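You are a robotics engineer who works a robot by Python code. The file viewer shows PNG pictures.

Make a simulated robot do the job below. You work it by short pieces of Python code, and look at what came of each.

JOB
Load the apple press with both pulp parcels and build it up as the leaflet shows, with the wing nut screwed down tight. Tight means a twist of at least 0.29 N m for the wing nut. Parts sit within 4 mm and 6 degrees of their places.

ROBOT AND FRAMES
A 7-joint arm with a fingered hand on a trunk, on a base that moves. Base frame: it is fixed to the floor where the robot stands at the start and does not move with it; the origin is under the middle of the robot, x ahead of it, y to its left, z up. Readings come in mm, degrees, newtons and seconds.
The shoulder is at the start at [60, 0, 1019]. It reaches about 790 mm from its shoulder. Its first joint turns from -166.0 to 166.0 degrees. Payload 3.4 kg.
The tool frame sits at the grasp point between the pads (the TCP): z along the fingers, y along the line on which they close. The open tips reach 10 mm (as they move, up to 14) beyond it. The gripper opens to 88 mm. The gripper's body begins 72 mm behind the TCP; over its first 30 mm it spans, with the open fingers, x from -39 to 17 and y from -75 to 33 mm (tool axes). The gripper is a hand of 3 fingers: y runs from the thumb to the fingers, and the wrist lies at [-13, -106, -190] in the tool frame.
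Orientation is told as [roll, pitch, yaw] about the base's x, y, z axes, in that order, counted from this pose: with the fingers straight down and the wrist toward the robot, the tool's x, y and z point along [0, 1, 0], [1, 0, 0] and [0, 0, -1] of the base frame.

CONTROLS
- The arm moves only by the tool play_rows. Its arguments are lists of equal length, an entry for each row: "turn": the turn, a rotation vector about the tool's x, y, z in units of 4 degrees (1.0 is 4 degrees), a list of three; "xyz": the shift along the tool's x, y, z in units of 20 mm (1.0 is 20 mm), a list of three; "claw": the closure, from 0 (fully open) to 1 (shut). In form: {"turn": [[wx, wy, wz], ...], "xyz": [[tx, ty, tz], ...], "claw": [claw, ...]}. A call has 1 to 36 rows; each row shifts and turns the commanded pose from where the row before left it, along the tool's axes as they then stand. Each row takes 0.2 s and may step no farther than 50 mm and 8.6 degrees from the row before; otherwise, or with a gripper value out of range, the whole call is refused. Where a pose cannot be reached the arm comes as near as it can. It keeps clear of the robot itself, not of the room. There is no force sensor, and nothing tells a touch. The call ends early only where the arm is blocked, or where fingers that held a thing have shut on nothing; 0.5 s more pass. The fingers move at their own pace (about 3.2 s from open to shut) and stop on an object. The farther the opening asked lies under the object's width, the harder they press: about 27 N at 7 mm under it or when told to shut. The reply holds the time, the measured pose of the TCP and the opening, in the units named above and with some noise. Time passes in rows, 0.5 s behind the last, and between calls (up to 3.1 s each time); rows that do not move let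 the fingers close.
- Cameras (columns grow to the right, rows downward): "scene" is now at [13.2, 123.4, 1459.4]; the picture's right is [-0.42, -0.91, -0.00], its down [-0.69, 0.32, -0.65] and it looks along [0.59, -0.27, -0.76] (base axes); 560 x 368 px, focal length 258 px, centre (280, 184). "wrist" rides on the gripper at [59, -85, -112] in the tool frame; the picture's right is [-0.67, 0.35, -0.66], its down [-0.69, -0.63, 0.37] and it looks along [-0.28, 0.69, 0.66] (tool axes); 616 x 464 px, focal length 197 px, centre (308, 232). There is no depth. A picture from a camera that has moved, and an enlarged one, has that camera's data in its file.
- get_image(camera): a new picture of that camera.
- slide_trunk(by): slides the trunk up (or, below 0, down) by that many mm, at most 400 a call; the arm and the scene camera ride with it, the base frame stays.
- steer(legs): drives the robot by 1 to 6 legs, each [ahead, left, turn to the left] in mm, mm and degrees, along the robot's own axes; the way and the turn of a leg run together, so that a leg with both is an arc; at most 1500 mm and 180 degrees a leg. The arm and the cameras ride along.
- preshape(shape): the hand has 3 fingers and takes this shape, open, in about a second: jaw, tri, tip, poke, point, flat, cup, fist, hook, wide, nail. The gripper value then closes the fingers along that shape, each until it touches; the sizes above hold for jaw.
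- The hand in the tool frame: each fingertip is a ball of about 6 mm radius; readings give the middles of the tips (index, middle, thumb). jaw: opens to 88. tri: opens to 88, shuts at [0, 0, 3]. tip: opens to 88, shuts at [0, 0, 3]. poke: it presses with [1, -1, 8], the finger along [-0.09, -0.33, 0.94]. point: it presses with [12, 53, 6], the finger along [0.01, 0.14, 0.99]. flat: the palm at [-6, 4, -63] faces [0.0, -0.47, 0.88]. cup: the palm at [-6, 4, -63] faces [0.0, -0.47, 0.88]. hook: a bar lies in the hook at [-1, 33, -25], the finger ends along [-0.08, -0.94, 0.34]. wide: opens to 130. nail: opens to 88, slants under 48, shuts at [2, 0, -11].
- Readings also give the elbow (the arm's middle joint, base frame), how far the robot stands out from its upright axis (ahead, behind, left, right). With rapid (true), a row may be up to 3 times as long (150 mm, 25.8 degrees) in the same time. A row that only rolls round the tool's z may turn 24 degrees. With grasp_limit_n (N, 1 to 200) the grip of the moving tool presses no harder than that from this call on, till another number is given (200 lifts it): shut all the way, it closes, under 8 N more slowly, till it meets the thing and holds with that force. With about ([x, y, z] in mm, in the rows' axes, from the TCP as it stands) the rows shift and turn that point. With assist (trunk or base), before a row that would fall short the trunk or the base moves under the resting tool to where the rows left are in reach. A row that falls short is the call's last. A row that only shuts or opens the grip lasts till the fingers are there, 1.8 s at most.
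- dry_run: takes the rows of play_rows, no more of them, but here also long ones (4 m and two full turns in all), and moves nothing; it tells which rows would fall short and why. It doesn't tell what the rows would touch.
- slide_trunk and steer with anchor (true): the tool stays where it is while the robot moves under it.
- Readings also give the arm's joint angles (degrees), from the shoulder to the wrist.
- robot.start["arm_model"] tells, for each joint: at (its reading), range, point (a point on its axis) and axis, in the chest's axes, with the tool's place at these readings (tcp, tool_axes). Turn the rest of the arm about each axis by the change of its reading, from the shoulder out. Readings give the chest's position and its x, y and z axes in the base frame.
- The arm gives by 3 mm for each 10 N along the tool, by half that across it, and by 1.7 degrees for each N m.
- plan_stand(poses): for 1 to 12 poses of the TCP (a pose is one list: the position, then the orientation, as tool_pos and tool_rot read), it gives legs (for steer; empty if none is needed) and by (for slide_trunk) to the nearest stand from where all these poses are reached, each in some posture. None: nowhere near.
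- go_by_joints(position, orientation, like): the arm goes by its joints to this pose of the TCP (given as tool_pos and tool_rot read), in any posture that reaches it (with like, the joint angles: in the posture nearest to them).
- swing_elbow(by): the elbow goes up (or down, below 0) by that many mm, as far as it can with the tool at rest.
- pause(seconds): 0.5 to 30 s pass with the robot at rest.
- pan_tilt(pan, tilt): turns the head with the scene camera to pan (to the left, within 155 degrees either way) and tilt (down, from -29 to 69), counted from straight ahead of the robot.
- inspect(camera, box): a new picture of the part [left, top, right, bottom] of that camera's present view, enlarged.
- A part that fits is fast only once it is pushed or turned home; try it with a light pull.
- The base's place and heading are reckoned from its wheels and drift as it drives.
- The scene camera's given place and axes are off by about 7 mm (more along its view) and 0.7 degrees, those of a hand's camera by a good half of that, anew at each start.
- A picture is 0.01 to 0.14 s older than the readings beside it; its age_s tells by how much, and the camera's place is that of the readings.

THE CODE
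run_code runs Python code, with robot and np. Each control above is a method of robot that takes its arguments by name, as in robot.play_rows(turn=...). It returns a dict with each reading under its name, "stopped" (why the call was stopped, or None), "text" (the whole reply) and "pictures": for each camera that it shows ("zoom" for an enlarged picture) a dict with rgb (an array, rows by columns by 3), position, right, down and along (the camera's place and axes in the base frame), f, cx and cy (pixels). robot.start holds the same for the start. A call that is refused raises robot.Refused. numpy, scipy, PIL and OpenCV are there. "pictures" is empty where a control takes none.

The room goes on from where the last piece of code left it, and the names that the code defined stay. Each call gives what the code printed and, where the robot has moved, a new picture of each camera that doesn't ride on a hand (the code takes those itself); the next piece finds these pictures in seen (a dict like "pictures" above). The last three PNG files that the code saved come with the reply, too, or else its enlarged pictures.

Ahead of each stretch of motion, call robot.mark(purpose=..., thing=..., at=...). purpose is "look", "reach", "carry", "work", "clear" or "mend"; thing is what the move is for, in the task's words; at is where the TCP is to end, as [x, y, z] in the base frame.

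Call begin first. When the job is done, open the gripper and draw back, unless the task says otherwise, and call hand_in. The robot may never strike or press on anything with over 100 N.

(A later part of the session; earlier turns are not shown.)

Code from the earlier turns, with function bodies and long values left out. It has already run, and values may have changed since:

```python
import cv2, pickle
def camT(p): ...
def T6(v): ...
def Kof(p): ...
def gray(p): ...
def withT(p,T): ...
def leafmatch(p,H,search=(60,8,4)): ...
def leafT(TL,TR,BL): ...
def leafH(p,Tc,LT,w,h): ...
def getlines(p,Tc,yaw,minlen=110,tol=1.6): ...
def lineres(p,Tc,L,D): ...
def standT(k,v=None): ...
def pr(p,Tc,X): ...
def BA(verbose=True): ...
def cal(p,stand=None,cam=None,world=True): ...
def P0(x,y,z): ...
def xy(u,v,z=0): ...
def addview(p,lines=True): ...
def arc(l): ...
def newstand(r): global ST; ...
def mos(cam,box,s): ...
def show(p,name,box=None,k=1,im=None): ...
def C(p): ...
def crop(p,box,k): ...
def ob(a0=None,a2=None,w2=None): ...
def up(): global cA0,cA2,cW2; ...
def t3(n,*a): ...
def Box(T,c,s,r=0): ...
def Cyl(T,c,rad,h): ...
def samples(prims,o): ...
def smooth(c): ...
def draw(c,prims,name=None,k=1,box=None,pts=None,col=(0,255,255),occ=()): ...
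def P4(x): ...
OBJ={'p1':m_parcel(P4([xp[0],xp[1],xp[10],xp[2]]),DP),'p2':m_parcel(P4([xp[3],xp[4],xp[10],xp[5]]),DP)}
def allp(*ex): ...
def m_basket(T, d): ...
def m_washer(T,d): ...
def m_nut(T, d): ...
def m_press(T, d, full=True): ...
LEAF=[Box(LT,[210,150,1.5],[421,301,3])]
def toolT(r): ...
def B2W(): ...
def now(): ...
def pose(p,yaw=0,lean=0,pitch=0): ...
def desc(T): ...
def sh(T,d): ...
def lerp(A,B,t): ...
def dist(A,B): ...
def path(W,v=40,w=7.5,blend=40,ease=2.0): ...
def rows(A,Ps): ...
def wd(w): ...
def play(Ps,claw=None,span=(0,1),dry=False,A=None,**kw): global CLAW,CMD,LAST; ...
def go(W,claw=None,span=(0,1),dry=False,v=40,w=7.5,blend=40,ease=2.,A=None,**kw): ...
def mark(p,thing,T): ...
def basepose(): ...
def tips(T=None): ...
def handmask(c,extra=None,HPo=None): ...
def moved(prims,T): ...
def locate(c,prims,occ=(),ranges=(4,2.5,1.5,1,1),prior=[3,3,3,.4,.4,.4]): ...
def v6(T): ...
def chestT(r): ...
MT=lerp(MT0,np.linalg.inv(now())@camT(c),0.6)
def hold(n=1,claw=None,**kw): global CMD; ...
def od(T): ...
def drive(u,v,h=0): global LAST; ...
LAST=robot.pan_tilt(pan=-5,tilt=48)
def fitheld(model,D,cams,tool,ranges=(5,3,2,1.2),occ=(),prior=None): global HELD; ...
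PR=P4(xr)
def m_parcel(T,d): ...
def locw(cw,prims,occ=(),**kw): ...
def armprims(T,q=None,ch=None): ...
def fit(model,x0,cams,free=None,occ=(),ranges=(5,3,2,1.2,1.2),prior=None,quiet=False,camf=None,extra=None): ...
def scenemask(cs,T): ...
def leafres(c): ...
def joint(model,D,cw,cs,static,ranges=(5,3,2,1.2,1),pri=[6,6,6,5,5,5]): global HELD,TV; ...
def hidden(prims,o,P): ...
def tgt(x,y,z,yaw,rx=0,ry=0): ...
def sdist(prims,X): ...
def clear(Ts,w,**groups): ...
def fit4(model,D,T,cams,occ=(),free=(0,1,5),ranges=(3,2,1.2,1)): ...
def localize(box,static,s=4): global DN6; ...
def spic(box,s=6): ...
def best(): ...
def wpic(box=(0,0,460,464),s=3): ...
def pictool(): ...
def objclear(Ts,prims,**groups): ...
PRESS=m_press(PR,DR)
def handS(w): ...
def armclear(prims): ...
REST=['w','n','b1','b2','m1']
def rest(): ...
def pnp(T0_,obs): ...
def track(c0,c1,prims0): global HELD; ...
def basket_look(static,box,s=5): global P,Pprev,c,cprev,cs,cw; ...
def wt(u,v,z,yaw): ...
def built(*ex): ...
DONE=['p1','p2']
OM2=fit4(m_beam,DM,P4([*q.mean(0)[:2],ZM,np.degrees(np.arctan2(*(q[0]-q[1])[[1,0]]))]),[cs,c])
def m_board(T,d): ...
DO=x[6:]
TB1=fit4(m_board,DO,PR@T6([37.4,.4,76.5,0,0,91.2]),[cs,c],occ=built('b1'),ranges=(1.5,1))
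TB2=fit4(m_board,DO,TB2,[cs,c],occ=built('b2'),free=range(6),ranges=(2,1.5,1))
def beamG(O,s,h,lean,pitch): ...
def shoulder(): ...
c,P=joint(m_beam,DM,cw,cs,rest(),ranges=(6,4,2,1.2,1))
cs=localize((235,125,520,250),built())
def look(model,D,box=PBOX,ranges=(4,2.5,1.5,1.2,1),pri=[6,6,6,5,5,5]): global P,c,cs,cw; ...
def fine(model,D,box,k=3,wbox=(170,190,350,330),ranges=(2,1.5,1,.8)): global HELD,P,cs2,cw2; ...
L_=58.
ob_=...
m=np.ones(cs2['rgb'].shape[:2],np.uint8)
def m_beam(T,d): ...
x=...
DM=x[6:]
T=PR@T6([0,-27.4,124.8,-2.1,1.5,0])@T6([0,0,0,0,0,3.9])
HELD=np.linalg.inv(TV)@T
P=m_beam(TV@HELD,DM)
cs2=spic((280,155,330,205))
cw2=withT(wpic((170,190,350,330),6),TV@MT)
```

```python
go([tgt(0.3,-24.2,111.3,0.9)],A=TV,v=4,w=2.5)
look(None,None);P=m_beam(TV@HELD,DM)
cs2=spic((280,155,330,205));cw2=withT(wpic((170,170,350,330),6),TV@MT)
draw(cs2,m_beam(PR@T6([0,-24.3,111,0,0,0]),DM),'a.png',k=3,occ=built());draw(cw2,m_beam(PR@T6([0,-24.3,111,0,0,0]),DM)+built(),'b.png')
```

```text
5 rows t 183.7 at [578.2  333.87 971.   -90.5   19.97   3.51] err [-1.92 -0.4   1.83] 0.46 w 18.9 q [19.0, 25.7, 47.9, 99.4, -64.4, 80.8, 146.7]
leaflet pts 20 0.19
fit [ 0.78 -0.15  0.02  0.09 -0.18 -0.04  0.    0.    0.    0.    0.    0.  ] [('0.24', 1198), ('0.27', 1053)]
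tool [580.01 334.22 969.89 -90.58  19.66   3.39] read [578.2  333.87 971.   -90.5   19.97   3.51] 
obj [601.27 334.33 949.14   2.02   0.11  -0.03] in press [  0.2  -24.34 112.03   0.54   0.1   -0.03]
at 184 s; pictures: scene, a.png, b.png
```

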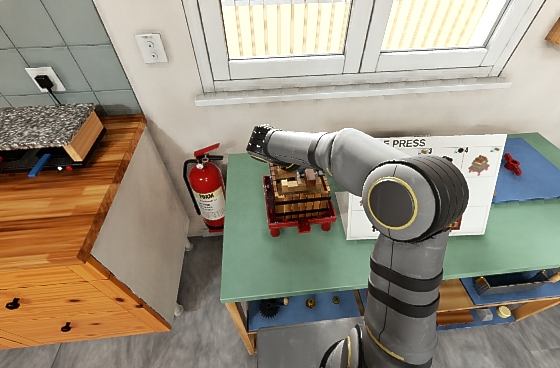

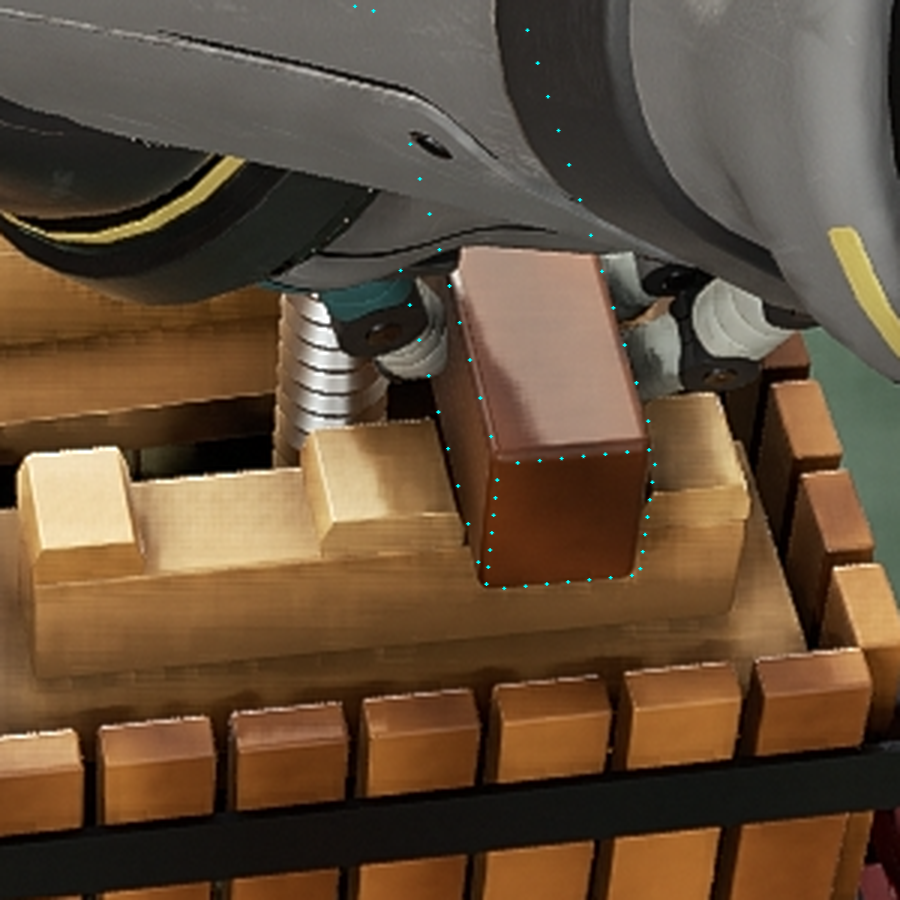

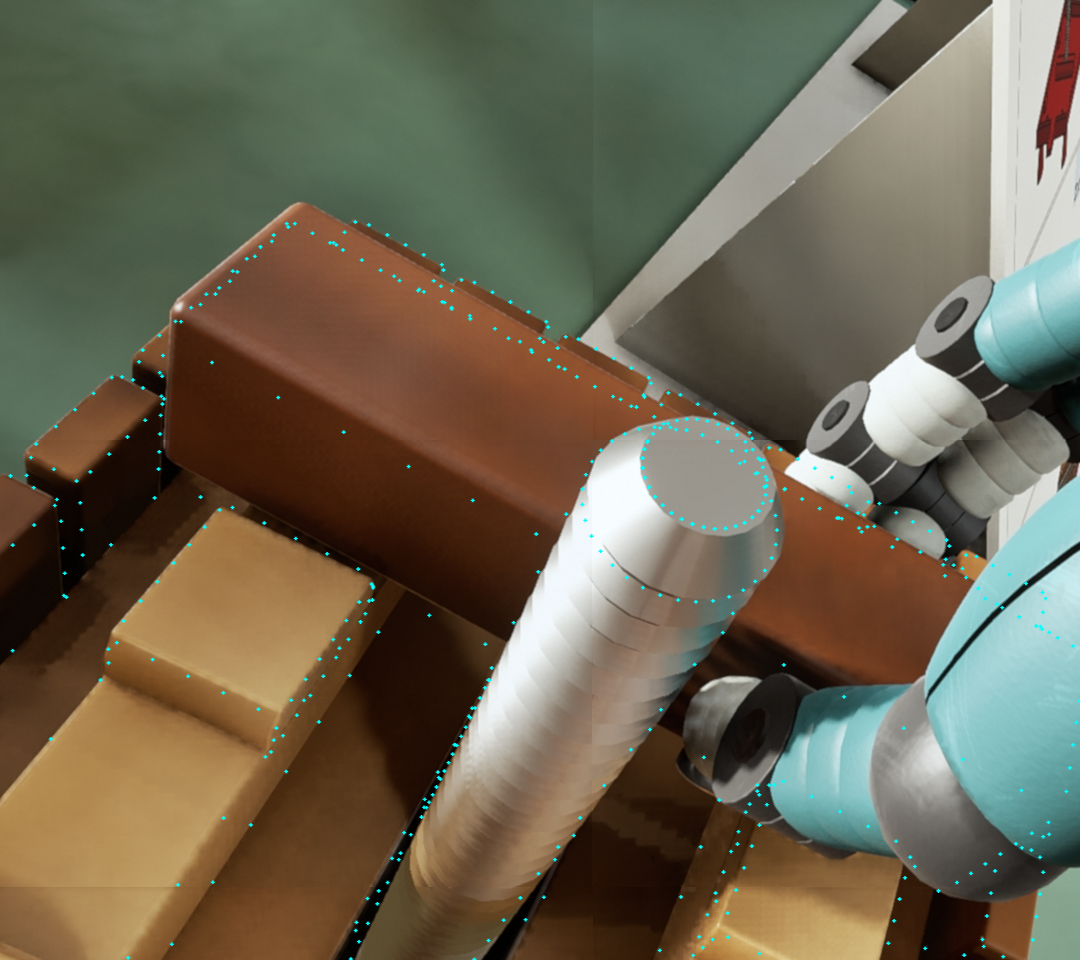

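```python
T1=sh(TV,[0,0,-.8]);Tend=pose([560,310,1100],-12,14,12)
mark('clear','first beam',Tend)
play([T1,T1],[1,wd(32)],A=TV)
Wp=[sh(T1,[-3,0,30]),sh(T1,[-10,-2,75]),Tend]
TM1=PR@T6([0,-24.3,111,0,0,0]);OBJ['m1']=m_beam(TM1,DM);DONE.append('m1')
clear(path([T1]+Wp,v=5,blend=[10,25]),33,press=PRESS,leaf=LEAF,b=OBJ['m1'])
go(Wp,A=T1,v=[14,30,36],w=8.2,blend=[10,25],claw=wd(42),span=(.4,1))
look(None,None)
TM1=fit4(m_beam,DM,TM1,[cs,c],occ=built('m1'),free=(0,1,2,5),ranges=(2,1.5,1));OBJ['m1']=m_beam(TM1,DM)
TB1=fit4(m_board,DO,TB1,[cs,c],occ=built('b1'),free=(0,1,2,5),ranges=(1.5,1));OBJ['b1']=m_board(TB1,DO)
TB2=fit4(m_board,DO,TB2,[cs,c],occ=built('b2'),ranges=(1.5,1));OBJ['b2']=m_board(TB2,DO)
draw(cs,OBJ['m1']+OBJ['b1']+OBJ['b2'],'a.png',k=2.2,box=(120,60,560,480),occ=built('m1','b1','b2'))
```

```text
2 rows t 185.1 at [577.25 333.91 968.7  -90.5   19.97   3.51] err [-2.76 -0.31 -0.39] 0.33 w 31.6 q [19.1, 25.7, 47.8, 99.6, -64.4, 80.6, 146.8]
  clear press 3.4 row 0 (0, -22.5, 3)
  clear leaf 76.3 row 0 (-12, np.float64(38.793103448275865), -27)
  clear b 3.9 row 2 (-9.5, 22.5, 3.5)
15 rows t 188.7 at [ 557.86  310.91 1100.5   -11.86   13.78   12.57] err [-2.14  0.91  0.5 ] 0.59 w 41.2 q [7.6, -13.4, 2.7, 114.5, 8.8, 28.4, 7.5]
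leaflet pts 113 0.16
fit [-0.08  0.5   0.48  0.02 -0.02  0.03  0.    0.    0.    0.    0.    0.  ] [('0.26', 1646), ('0.26', 1935)]
tool [ 558.01  310.74 1099.54  -11.89   13.72   12.58] read [ 557.86  310.91 1100.5   -11.86   13.78   12.57] 
obj [ 565.77  328.44 1076.99   78.54   -7.71   -7.17] in press [-35.45 -29.3  239.88  77.06  -7.89  -6.97]
fit [-0.71  0.63  2.12  0.    0.   -1.21] [('0.24', 61), ('0.17', 70)]
[600.35 334.98 950.22   0.27   0.     0.  ] in press [ -0.71 -23.67 113.12  -1.21   0.     0.  ]
fit [0.11 0.23 0.35 0.   0.   0.1 ] [('0.24', 185), ('0.21', 141)]
[636.93 360.23 913.95  93.08   0.     0.  ] in press [36.51  0.63 76.85 91.6   0.    0.  ]
fit [ 0.48  0.13  0.    0.    0.   -0.04] [('0.26', 199), ('0.17', 185)]
[562.42 357.9  914.39  90.95  -0.22  -0.24] in press [-38.03   0.23  77.28  89.47  -0.23  -0.23]
at 189 s; pictures: scene, a.png
```

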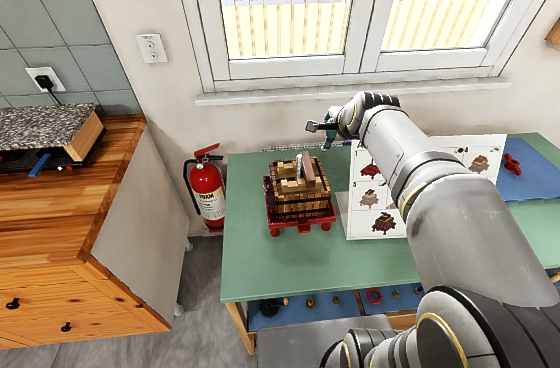

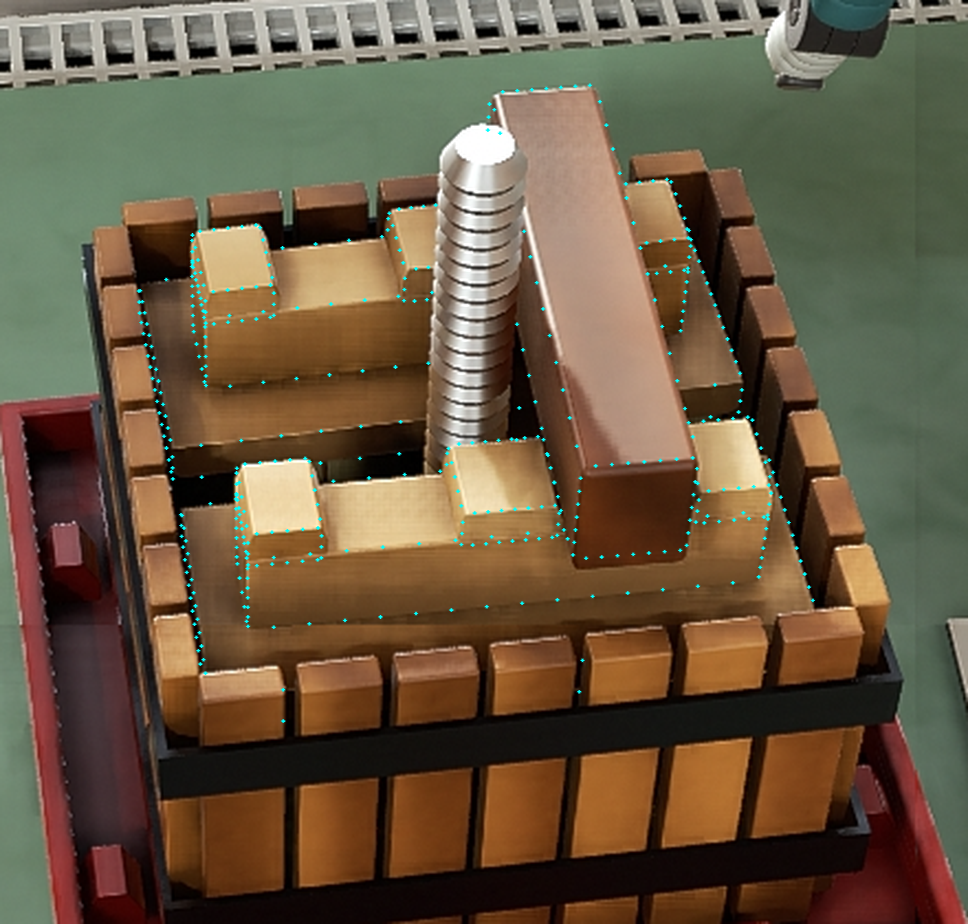

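```python
def m_beam(T,d): return [Box(T,[0,0,27.8-d[2]/2],np.array(d[:3]))]
x=fit(lambda x:m_beam(TM1@T6(x[:6]),x[6:]),np.r_[np.zeros(6),DM[0],DM[1],29.6],[cs,c],occ=built('m1'),ranges=(1.2,1,.8),prior=[5]*6+[1,.5,1]);DM=x[6:];TM1=TM1@T6(x[:6]);print(od(np.linalg.inv(PR)@TM1));OBJ['m1']=m_beam(TM1,DM);OBJ['m2']=m_beam(OM2,[DM[0],DM[1],28])
for s,ln in((22,10),(22,14),(21,18)):
    G=beamG(OM2,s,16.5,ln,16);HELD=np.linalg.inv(G)@OM2
    print(s,ln,'tips',(np.array([[4,19,4,1],[-10,19,4,1],[0,-17.6,3,1]])@(np.linalg.inv(OM2)@G).T)[:,:3].ravel(),G@np.r_[-13,-106,-190,1])
    for w_ in(23,33):clear([tgt(0,24.6,113,0)],w_,press=PRESS,b=OBJ['b1']+OBJ['b2'],m=OBJ['m1'])
mark('reach','second beam',G)
drive(67,-430,-0.2)
cs=localize((20,130,420,290),rest());A=best()
for pt in (12,14,16,18):
    G=beamG(OM2,22,16.5,14,pt);print(pt,np.linalg.norm((G@np.r_[-13,-106,-190,1])[:3]-shoulder()))
show(cs,'a.png',k=.4)
```

```text
fit [  0.5   -0.32  -0.74   0.42   0.18  -0.32 116.37  23.52  30.29] [('0.17', 64), ('0.10', 66)]
[ -0.22 -24.   112.38  -1.53   0.42   0.17]
22 10 tips [-18.85 -18.46  21.69 -32.64 -18.46  19.26 -21.21  17.    12.01] [ 693.98 -424.22  958.46    1.  ]
  clear press 4.8 row 0 (4.5, 17.5, 3.5)
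  clear b 2.3 row 0 (0, -17.5, 3)
  clear m 7.5 row 0 (-11, np.float64(26.555555555555557), np.float64(-7.0))
  clear press 3.7 row 0 (4.5, 22.5, 3.5)
  clear b 1.6 row 0 (0, -22.5, 3)
  clear m 3.2 row 0 (-11, np.float64(31.655172413793103), np.float64(-6.379310344827586))
22 14 tips [-19.22 -18.46  21.9  -32.81 -18.46  18.51 -20.9   17.    12.07] [ 693.42 -434.71  955.3     1.  ]
  clear press 5.2 row 0 (4.5, 17.5, 3.5)
  clear b 2.5 row 0 (0, -17.5, 3)
  clear m 7.2 row 0 (-11, np.float64(26.555555555555557), np.float64(-7.0))
  clear press 4.2 row 0 (4.5, 22.5, 3.5)
  clear b 2.0 row 0 (0, -22.5, 3)
  clear m 2.7 row 0 (-11, np.float64(31.655172413793103), np.float64(-6.379310344827586))
21 18 tips [-18.61 -18.46  22.08 -31.92 -18.46  17.75 -19.59  17.    12.16] [ 692.93 -443.95  951.41    1.  ]
  clear press 4.6 row 0 (4.5, 17.5, 3.5)
  clear b 3.6 row 0 (0, -17.5, 3)
  clear m 7.0 row 0 (-11, np.float64(26.555555555555557), np.float64(-7.0))
  clear press 3.7 row 0 (4.5, 22.5, 3.5)
  clear b 3.2 row 0 (0, -22.5, 3)
  clear m 2.3 row 0 (-11, np.float64(31.655172413793103), np.float64(-6.379310344827586))
leg [   7.38 -739.81    0.3 ] None t 192.8 [  69.98 -442.24    0.1 ] [540.0, 272.0, 264.0, 277.0] w 41.2
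leaflet pts 158 0.05
fit [ 0.05  0.   -0.   -0.   -0.06 -0.06 -0.01 -0.    0.  ] [('0.39', 367)]
stand [ 4.85  5.27  0.33 -0.    0.02  0.03 -0.01 -0.    0.  ] [  73.27 -435.88    0.44]
12 576.4556591622746
14 571.2943373302928
16 566.3954727909562
18 561.7719755315314
at 193 s; pictures: scene, a.png
```

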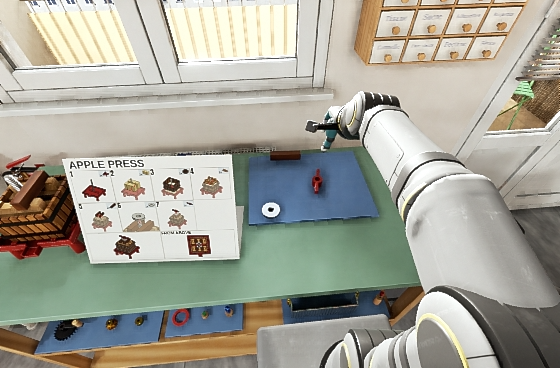

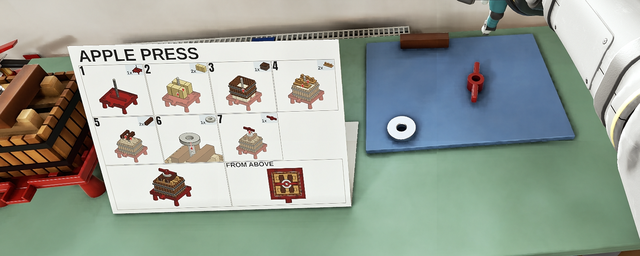

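```python
G=beamG(OM2,21.5,16.3,14,16);HELD=np.linalg.inv(G)@OM2
Wp=[sh(G,[-55,-8,120]),sh(G,[-3,0,38])]
clear(path([A]+Wp+[G],v=5),42,parts=rest(),leaf=LEAF)
if 'every row' in go(Wp+[G],A=A,dry=True)['text']:
    go(Wp,A=A,v=[42,26],blend=50);armclear(LEAF)
    cw=wpic();cs=spic((240,130,390,230),5);c,_=joint(None,None,cw,cs,rest());draw(c,rest(),'a.png',k=.8,box=(300,300,1300,1300));draw(cs,rest(),'b.png',k=1.5,pts=tips(TV))
```

```text
clear parts 7.6 row 86 (0, -27.0, 3)
  clear leaf 140.8 row 46 (62, -93, -120)
13 rows: every row is in reach
fingertips at the last pose, as now bent (base frame): [[736.0, -617.0, 815.0], [732.0, -631.0, 812.0], [686.0, -602.0, 799.0]]
13 rows t 196.7 at [ 847.41 -392.86  849.2    -2.86   13.87   15.87] err [ 0.28 -0.12  1.82] 0.27 w 41.3 q [1.9, 71.8, 4.0, 38.3, 14.3, 16.8, -4.2]
  forearm clear 179 elbow [ 388.42 -438.01 1069.3 ]
fit [-1.55  0.98 -0.03  0.03 -0.03 -0.02  0.    0.    0.    0.    0.    0.  ] [('0.10', 47), ('0.28', 155)]
tool [ 848.12 -393.8   846.69   -2.87   13.99   15.84] read [ 847.41 -392.86  849.2    -2.86   13.87   15.87] 
obj [ 850.08 -371.6   827.3    87.17   -0.      0.15] in press [ 230.66 -736.47   -9.8    85.68    0.      0.15]
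at 197 s; pictures: scene, a.png, b.png
```

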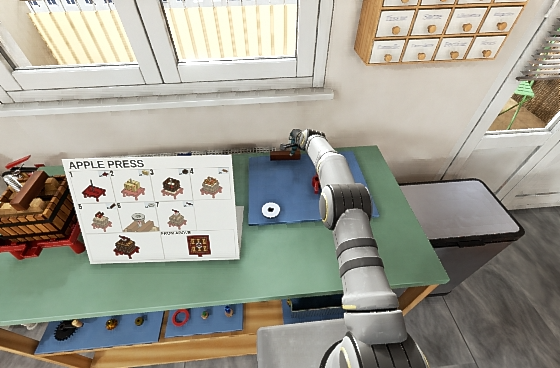

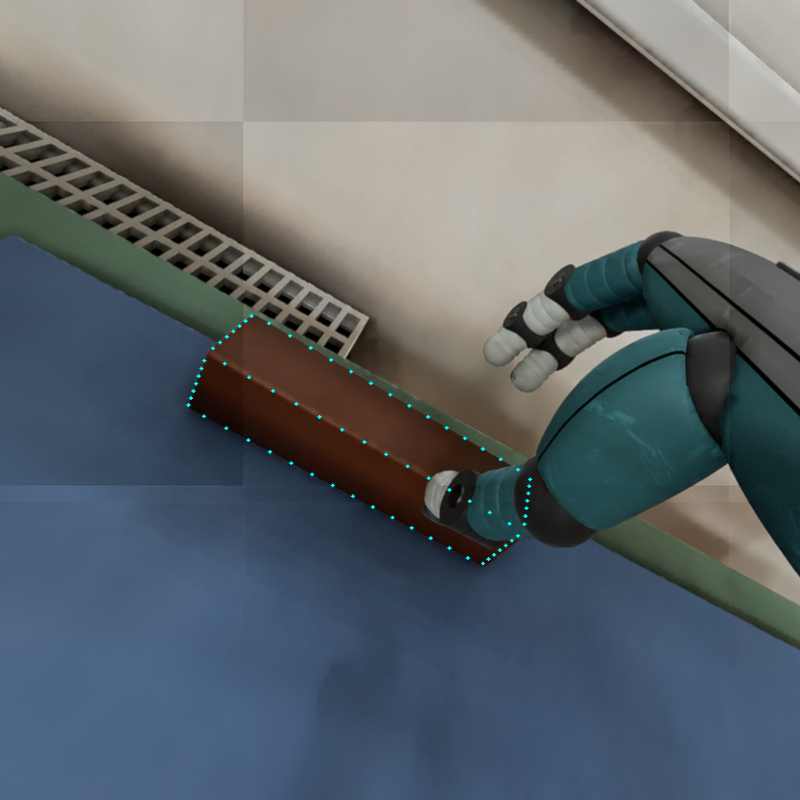

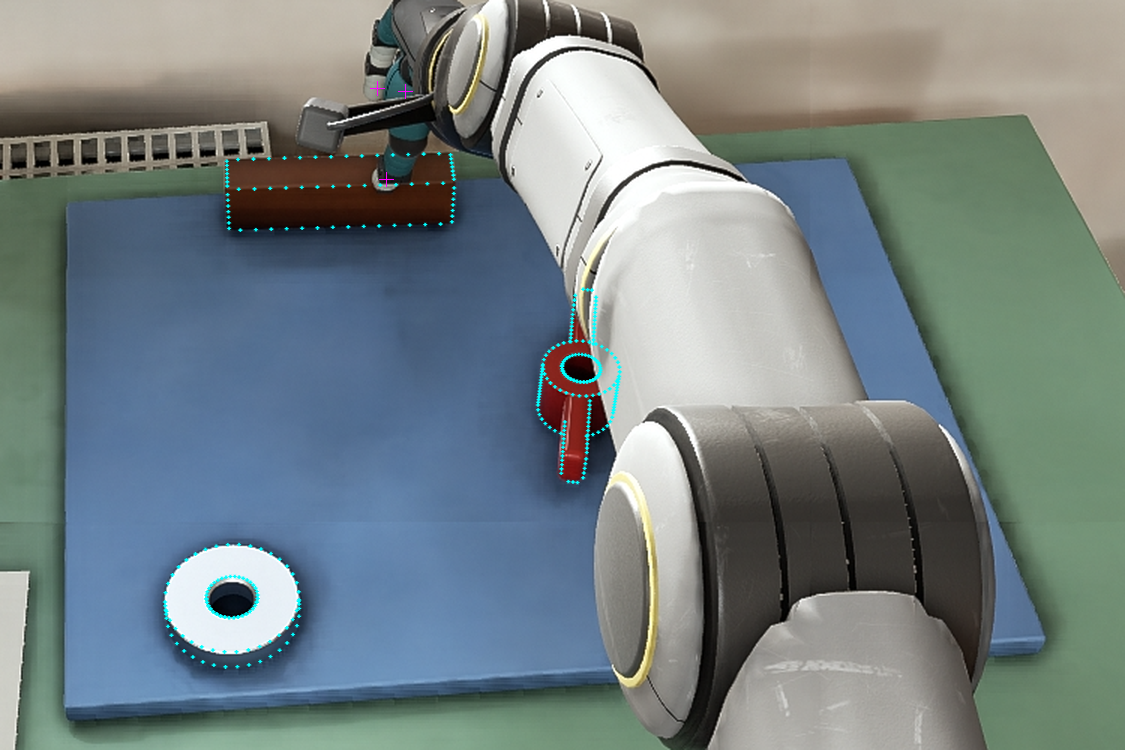

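```python
go([G],A=sh(TV,[0,0,.7]),v=13,claw=wd(38))
play([G],[1],A=G,grasp_limit_n=14);print(LAST['fingertips'])
if 12<LAST['gripper_width']<32:
    REST.remove('m2')
    mark('carry','second beam',tgt(0,24.5,112.5,0))
    go([sh(G,[-2,0,22])],A=G,v=10)
cw=wpic();cs=spic((240,130,390,230),5)
c,P=joint(m_beam,DM,cw,cs,rest(),ranges=(6,4,2,1.2,1),pri=[1,1,1,5,5,5]);print(LAST['fingertips'])
draw(cs,P,'b.png',k=1.2);draw(c,P,'a.png',box=(400,450,1300,1200))
```

```text
5 rows t 198.0 at [ 850.03 -392.21  810.8    -3.34   13.87   15.98] err [-0.1   0.53  1.42] 0.32 w 37.2 q [1.4, 78.2, 3.8, 33.4, 14.3, 15.2, -3.9]
1 rows t 199.5 at [ 850.11 -392.5   810.8    -3.34   13.87   15.98] err [-0.02  0.24  1.42] 0.32 w 19.8 q [1.4, 78.2, 3.8, 33.4, 14.3, 15.2, -3.9]
[[5.9, 15.0, 2.6], [-10.4, 16.3, 3.2], [-0.3, -16.5, 1.8]]
5 rows t 200.9 at [ 848.23 -392.1   831.9    -3.34   13.87   15.98] err [0.1  0.64 0.52] 0.32 w 19.6 q [1.5, 73.7, 3.6, 37.8, 14.3, 15.3, -3.5]
fit [-0.27  1.32 -0.83 -0.01 -0.01 -0.02  0.89  1.35  0.2  -6.45 -1.7  -0.88] [('0.11', 46), ('0.27', 139)]
tool [ 848.22 -392.26  831.89   -3.35   13.9    15.82] read [ 848.23 -392.1   831.9    -3.34   13.87   15.98] 
obj [ 854.34 -370.21  812.38   85.63   -2.38   -6.04] in press [ 234.96 -735.19  -24.73   84.16   -2.54   -5.97]
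[[5.7, 13.7, 2.5], [-9.3, 14.9, 2.8], [-0.3, -16.5, 1.8]]
at 201 s; pictures: scene, b.png, a.png
```

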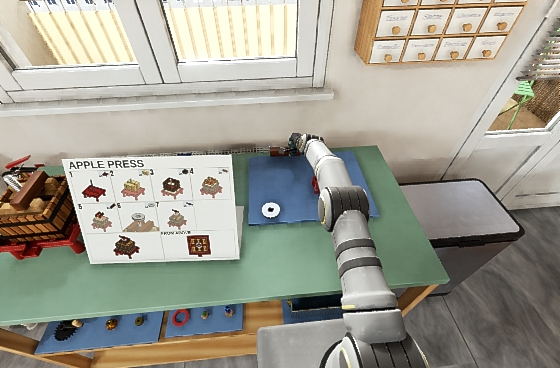

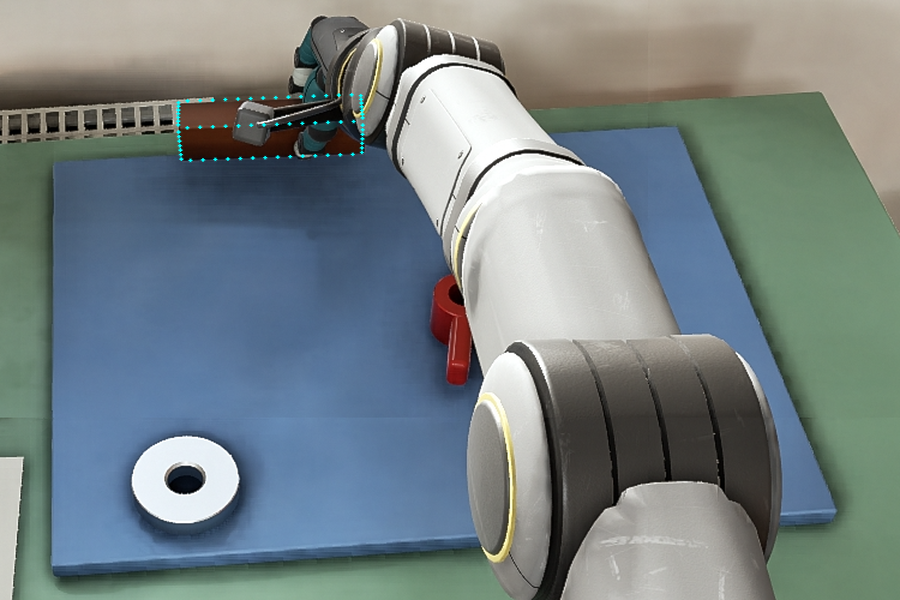

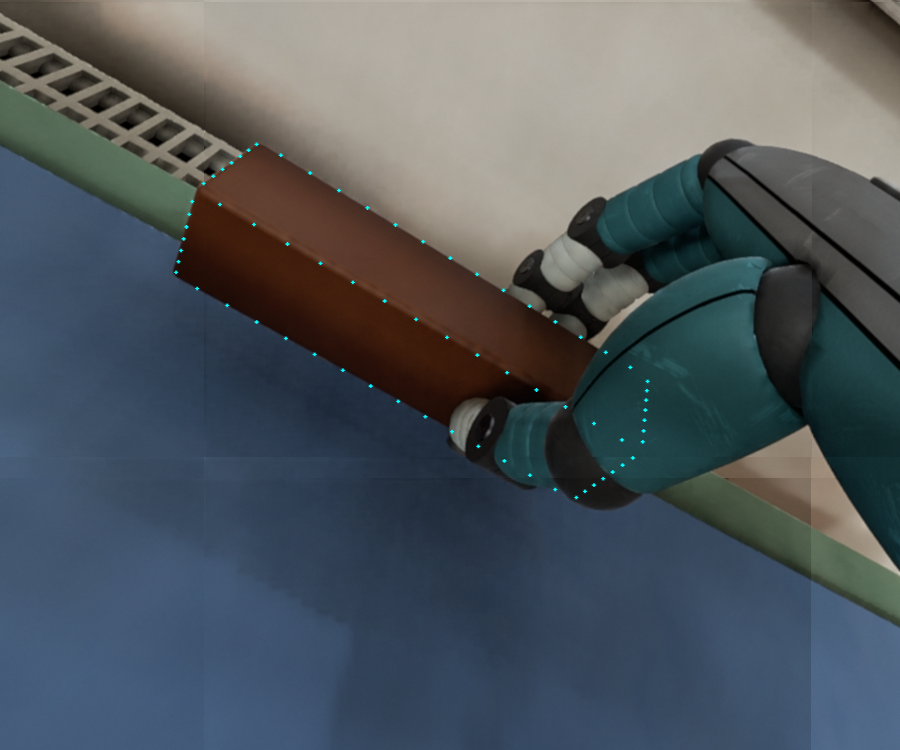

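```python
go([sh(TV,[-10,0,45]),pose([740,-405,990],-14,15,12),wt(560,-395,1078,62)],A=TV,v=[25,40,40],w=7.5,blend=[20,60],ease=2)
drive(62,325,-0.1)
cs=localize((235,125,520,250),built())
look(m_beam,DM,(235,95,355,245),pri=[1,1,1,4,4,4])
print('tips in beam',(np.c_[LAST['fingertips'],np.ones(3)]@np.linalg.inv(HELD).T)[:,:3])
for w_ in(21,31):clear([tgt(0,24.6,112.4,0.3)],w_,press=PRESS,b=OBJ['b1']+OBJ['b2'],m=OBJ['m1'])
Wp=[tgt(-8,35,192,3),tgt(-2,28,128,0.5)]
Ps=path([TV]+Wp,v=6,blend=20);clear(Ps,24,leaf=LEAF,press=PRESS,m=OBJ['m1']);objclear(Ps,m_beam(HELD,DM),press=PRESS,leaf=LEAF,b=OBJ['b1']+OBJ['b2'])
r=go(Wp,A=TV,v=24,blend=20,dry=True);draw(cs,P+built(),'b.png',k=1.2);draw(c,P,'a.png',box=(400,450,1300,1200))
```

```text
14 rows t 205.0 at [ 546.24 -414.39 1094.8   -28.27   16.18    9.58] err [-0.9  -0.07 -2.32] 0.41 w 19.5 q [-39.7, -19.1, -27.3, 117.3, -43.0, 40.5, 69.3]
leg [ -8.98 760.72  -0.54] None t 209.1 [ 60.77 328.72  -0.26] [509.0, 273.0, 269.0, 281.0] w 19.5
leaflet pts 52 0.06
fit [-0.67 -0.13  0.05  0.    0.09  0.1   0.02  0.   -0.  ] [('0.38', 1938)]
stand [-0.24 -4.88  0.26  0.    0.1   0.1   0.04  0.01 -0.01] [ 61.83 323.94  -0.01]
leaflet pts 50 0.21
fit [ 0.55  1.15 -0.17  0.07  0.08 -0.07  0.28  0.93 -0.42  3.95 -0.12  0.64] [('0.28', 1430), ('0.25', 1901)]
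tool [ 536.46  337.79 1094.96  -28.8    16.23    9.45] read [ 536.25  337.58 1094.7   -28.76   16.09    9.47] 
obj [ 548.98  357.57 1076.52   62.22    2.22    3.29] in press [-51.48   0.25 239.42  60.74   2.3    3.23]
tips in beam [[-17.89 -10.8   20.74]
 [-32.31 -12.08  16.64]
 [-22.01  18.71  12.95]]
  clear press 6.6 row 0 (4.5, 16.5, 3.5)
  clear b 1.6 row 0 (0, -16.5, 3)
  clear m 9.1 row 0 (-11, np.float64(25.666666666666664), np.float64(-7.0))
  clear press 4.9 row 0 (4.5, 21.5, 3.5)
  clear b 1.1 row 0 (0, -21.5, 3)
  clear m 4.2 row 0 (-11, np.float64(30.620689655172413), np.float64(-6.517241379310345))
  clear leaf 125.5 row 0 (-11, np.float64(27.0), np.float64(-7.0))
  clear press 9.3 row 25 (4.5, 18.0, 3.5)
  clear m 17.0 row 25 (-11, np.float64(27.0), np.float64(-7.0))
  obj clear press 7.4 row 25 of 26
  obj clear leaf 123.5 row 0 of 26
  obj clear b 6.5 row 25 of 26
12 rows: every row is in reach
fingertips at the last pose, as now bent (base frame): [[663.0, 203.0, 985.0], [647.0, 206.0, 981.0], [666.0, 234.0, 978.0]]
at 209 s; pictures: scene, b.png, a.png
```

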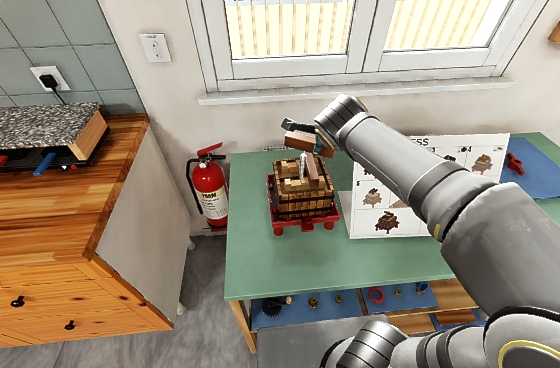

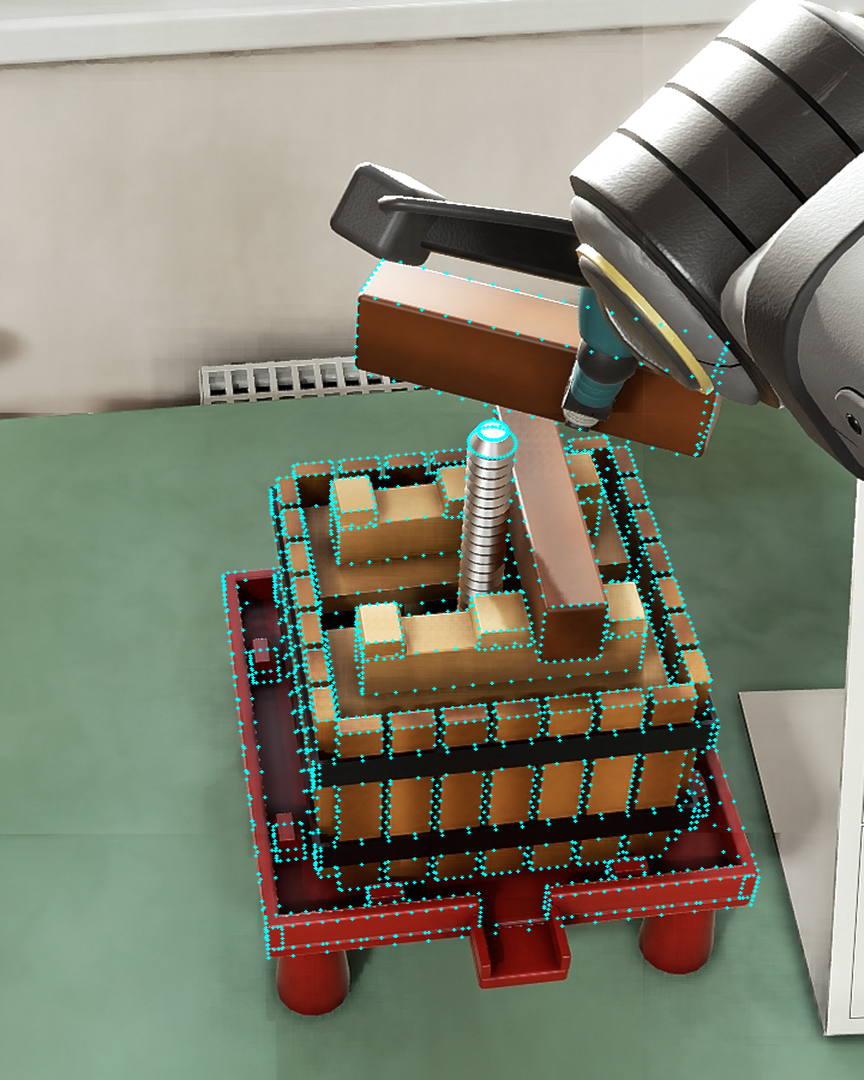

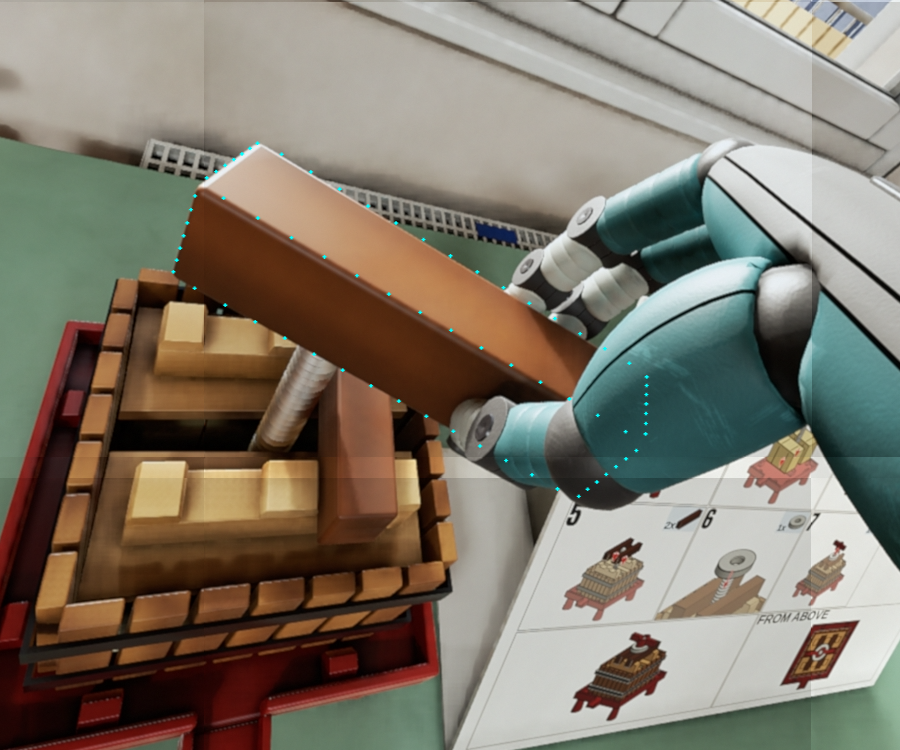

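```python
mark('carry','second beam',tgt(0,24.5,112.5,0))
Wp=[tgt(-8,34,192,3),tgt(-2,26,128,0.5)]
go(Wp,A=TV,v=24,blend=20)
look(None,None,(255,135,365,245));P=m_beam(TV@HELD,DM)
cs2=spic((270,155,320,205));cw2=withT(wpic((170,170,350,330),6),TV@MT)
draw(cs2,P,'a.png',k=3,occ=built());draw(cw2,P+built(),'b.png');print(LAST['fingertips'])
```

```text
12 rows t 212.0 at [573.95 386.83 983.5  -87.73  15.84  13.94] err [-0.53 -0.05 -0.04] 0.37 w 18.5 q [-37.5, 27.8, -12.0, 88.0, -46.2, 81.8, 135.5]
fit [ 1.08 -0.17  0.5   0.04  0.04  0.08  0.    0.    0.    0.    0.    0.  ] [('0.18', 982), ('0.21', 26)]
tool [575.79 388.22 983.02 -87.85  15.76  13.91] read [573.95 386.83 983.5  -87.73  15.84  13.94] 
obj [599.06 385.78 964.57   1.88  -0.35   0.06] in press [ -0.69  27.15 127.46   0.39  -0.35   0.07]
[[3.9, 15.9, 3.3], [-9.1, 14.9, 3.6], [0.8, -17.4, 3.2]]
at 212 s; pictures: scene, a.png, b.png
```

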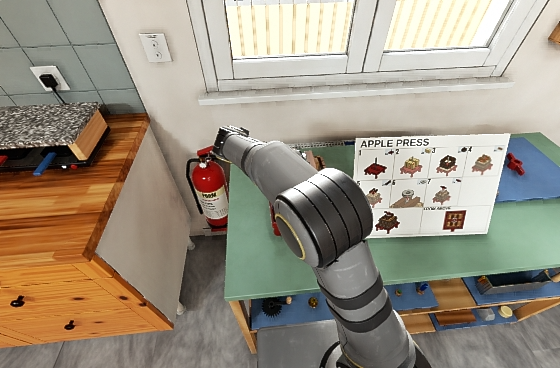

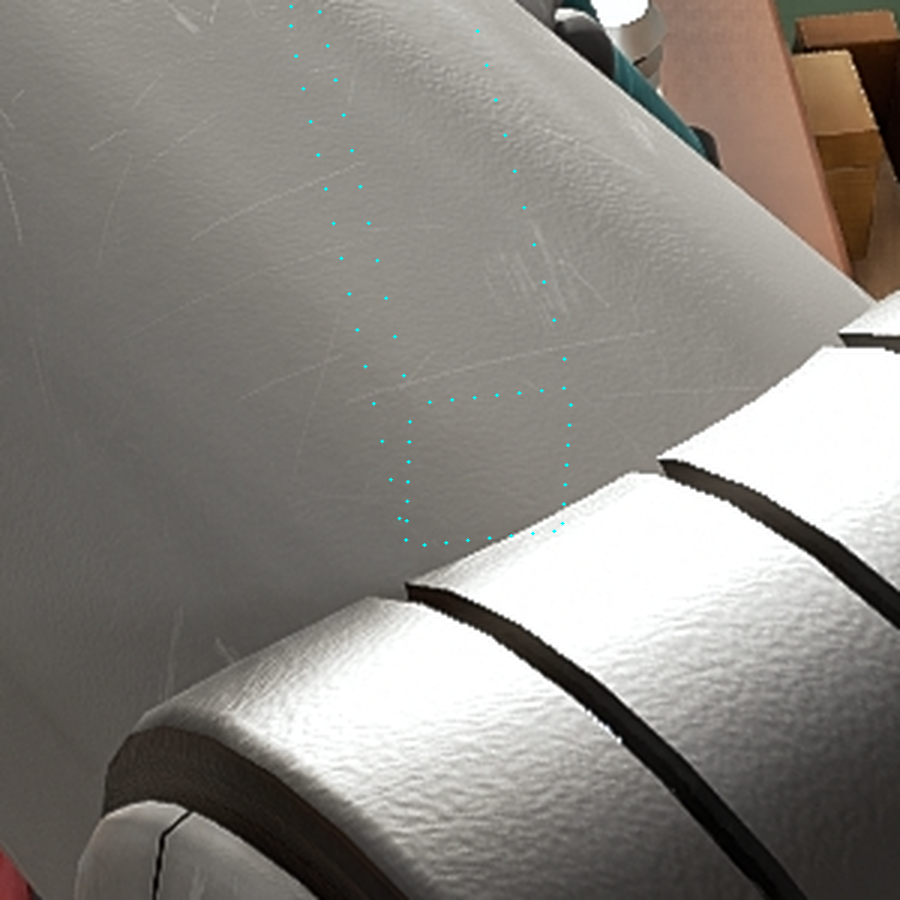

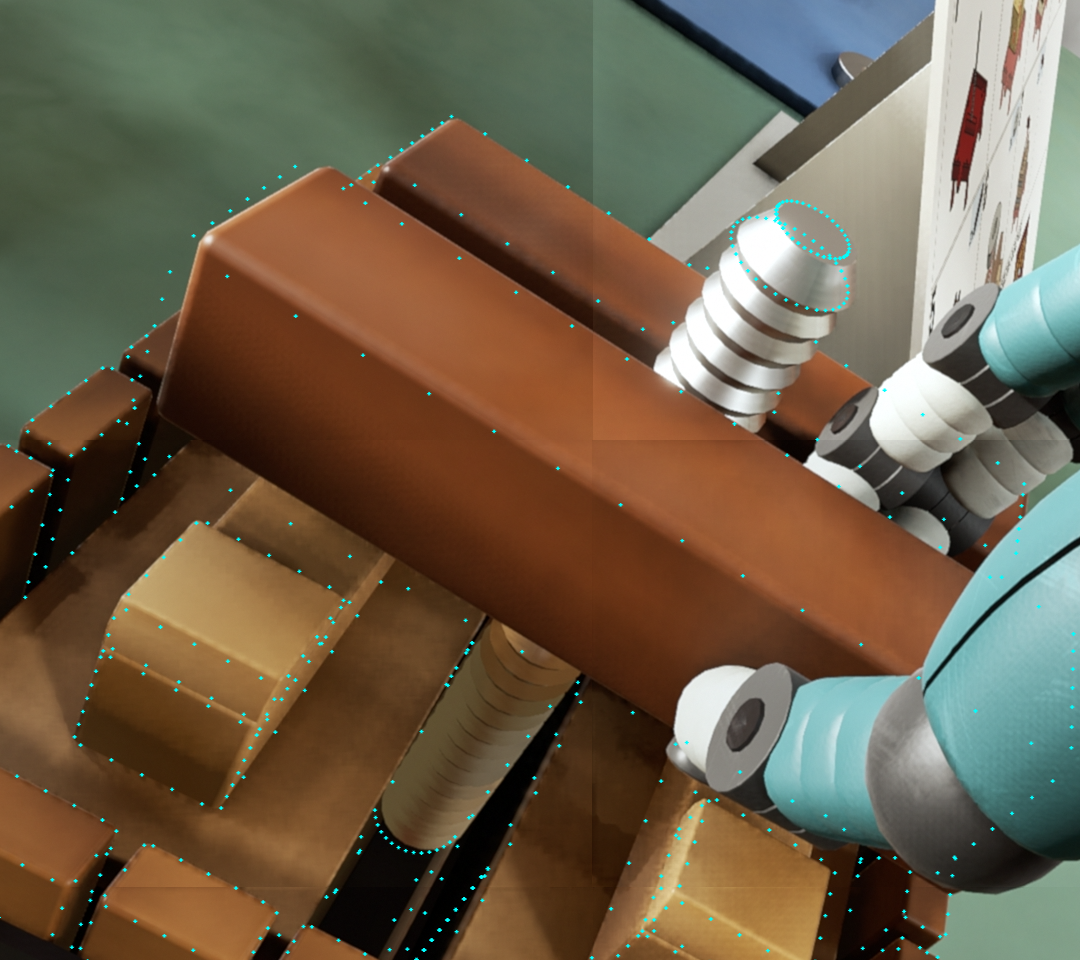

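```python
def m_beamR(T,d=None): return [Box(T,[0,0,12.9],[116.3,24,30],1.4)]
def mono():
    global HELD,P,TV,cw2
    cwl=locate(withT(wpic((120,150,420,400),5),TV@MT),built('m1')+m_beamR(TM1),occ=m_beam(TV@HELD,DM+4),ranges=(1.5,1,.8),prior=[1,1,1,.1,.1,.1]);TV=camT(cwl)@np.linalg.inv(MT)
    T=TV@HELD;ft=np.c_[LAST['fingertips'],np.ones(3)]
    def ex(x):
        y=(ft@(np.linalg.inv(T@T6(x))@TV).T)[:,1];return np.array([((y[0]+y[1])/4+y[2]/2-1.7)/.4])
    x=fit(lambda x:m_beamR(T@T6(x))+[Box(T@T6(x),[0,11.6,27.5],[110,.01,.01])],np.zeros(6),[cwl],occ=built(),ranges=(5,3,2,1,.8),extra=ex,prior=[3,3,3,3,3,3]);T=T@T6(x);HELD=np.linalg.inv(TV)@T
    print('in press',od(np.linalg.inv(PR)@T),'tips',(ft@np.linalg.inv(HELD).T)[:,:3].ravel());P=m_beam(T,DM)
    draw(cwl,m_beamR(T)+built(),'b.png',box=(100,100,1300,1100))
mono()
for w_ in(21,31):clear([tgt(0,24.8,112.4,0.3)],w_,press=PRESS,b=OBJ['b1']+OBJ['b2'],m=OBJ['m1'])
```

```text
fit [ 0.09  0.02  0.06 -0.02 -0.01  0.02] [('0.14', 709)]
fit [-1.06 -0.51  1.08 -3.01  0.81 -3.41] [('0.05', 69)]
in press [ -1.83  26.62 128.52  -3.06  -3.33   0.94] tips [-17.93 -14.67  17.94 -30.28 -14.32  13.75 -20.74  18.    11.37]
  clear press 4.5 row 0 (4.5, 16.5, 3.5)
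  clear b 1.0 row 0 (-9.5, 16.5, 3.5)
  clear m 6.4 row 0 (-11, np.float64(25.666666666666664), np.float64(-7.0))
  clear press 2.7 row 0 (4.5, 21.5, 3.5)
  clear b 0.7 row 0 (0, -21.5, 3)
  clear m 1.4 row 0 (-11, np.float64(30.620689655172413), np.float64(-6.517241379310345))
at 212 s; pictures: b.png
```

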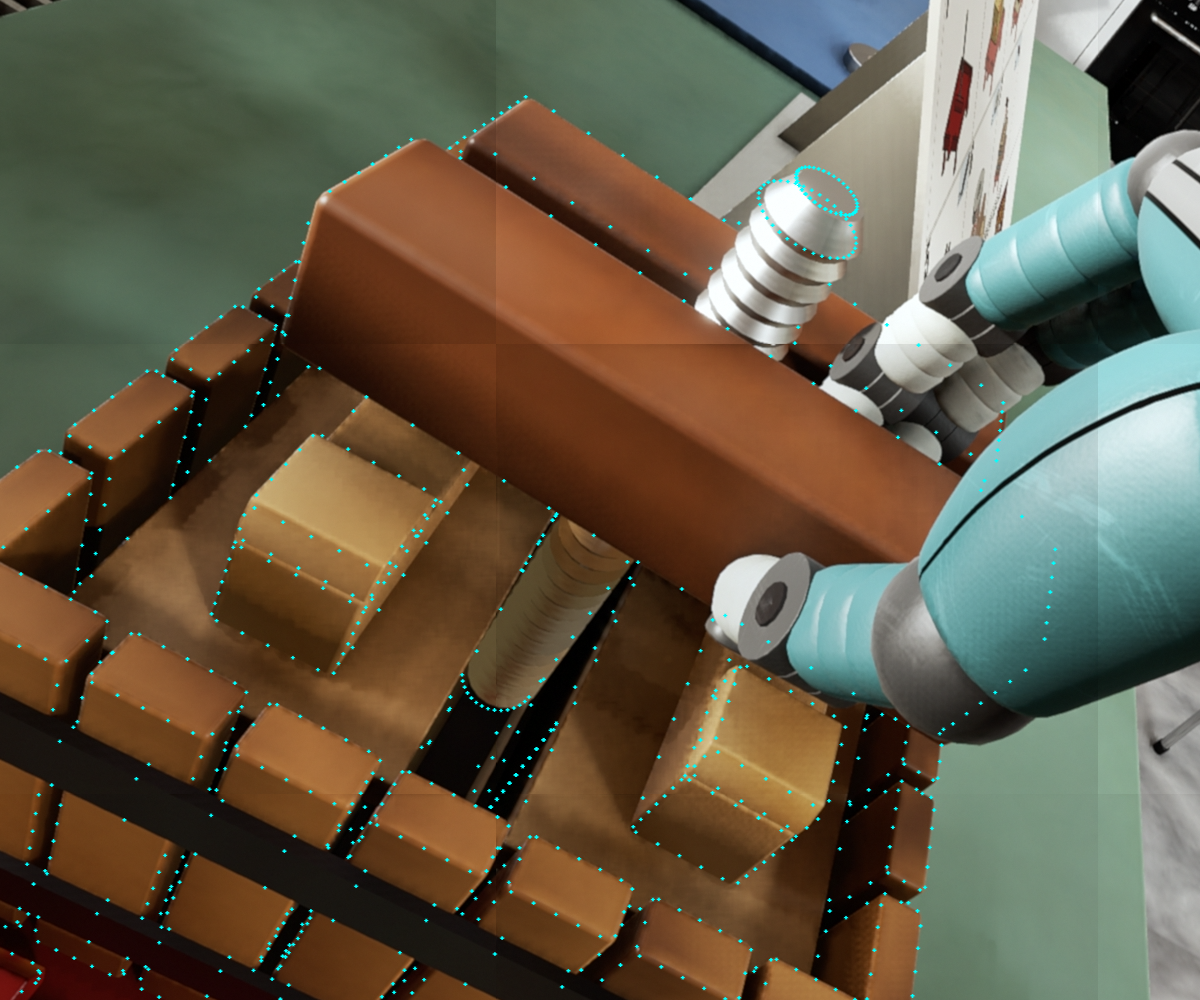

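```python
go([tgt(0,24.8,123,0.3)],A=TV,v=3,w=2.5)
look(None,None,(255,135,365,245));mono()
e=od(np.linalg.inv(PR)@TV@HELD)
if abs(e[1]-24.8)<1.2 and abs(e[3]-.3)<1.3 and abs(e[4])<2.5:
    go([tgt(0,24.8,112.8,0.3)],A=TV,v=4,w=2.5)
    look(None,None,(255,135,365,245));mono()
```

```text
5 rows t 213.4 at [576.12 382.98 977.1  -85.66  16.75  10.13] err [-1.12 -1.13 -0.17] 0.30 w 18.7 q [-36.2, 24.4, -11.8, 92.4, -46.0, 75.5, 134.8]
fit [ 1.36 -0.54 -0.1  -0.06 -0.   -0.    0.    0.    0.    0.    0.    0.  ] [('0.17', 963), ('0.92', 1)]
tool [578.07 384.49 977.23 -85.68  16.83  10.14] read [576.12 382.98 977.1  -85.66  16.75  10.13] 
obj [600.66 383.88 960.09   1.7    0.29  -0.08] in press [  0.87  25.21 122.98   0.21   0.29  -0.09]
fit [-0.12 -0.02  0.08 -0.03  0.03 -0.02] [('0.14', 738)]
fit [-0.61  0.23 -0.55 -0.38  1.34  1.02] [('0.05', 70)]
in press [  0.26  25.42 122.32   1.22  -0.1    1.28] tips [-18.01 -14.7   17.99 -30.24 -14.11  13.51 -20.66  17.8   11.75]
5 rows t 214.7 at [575.72 383.28 968.2  -86.8   18.14   9.9 ] err [-1.75 -0.89  1.08] 0.22 w 18.7 q [-36.6, 25.1, -12.1, 93.8, -46.4, 74.3, 138.3]
fit [ 1.72  1.31  0.65 -0.2   0.12  0.01  0.    0.    0.    0.    0.    0.  ] [('0.19', 964), ('0.35', 1)]
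tool [577.56 383.6  967.17 -86.83  18.34  10.08] read [575.72 383.28 968.2  -86.8   18.14   9.9 ] 
obj [599.97 382.81 950.06   1.59   0.02  -0.26] in press [  0.15  24.16 112.95   0.11   0.02  -0.26]
fit [-0.07 -0.05 -0.05 -0.01  0.04 -0.02] [('0.14', 734)]
fit [ 0.68  0.5   0.25 -1.16 -1.1   1.78] [('0.07', 66)]
in press [  0.8   24.67 113.25   1.88  -1.13  -1.35] tips [-17.96 -14.02  18.42 -31.11 -13.91  13.56 -20.86  17.26  13.19]
at 215 s; pictures: scene, b.png
```

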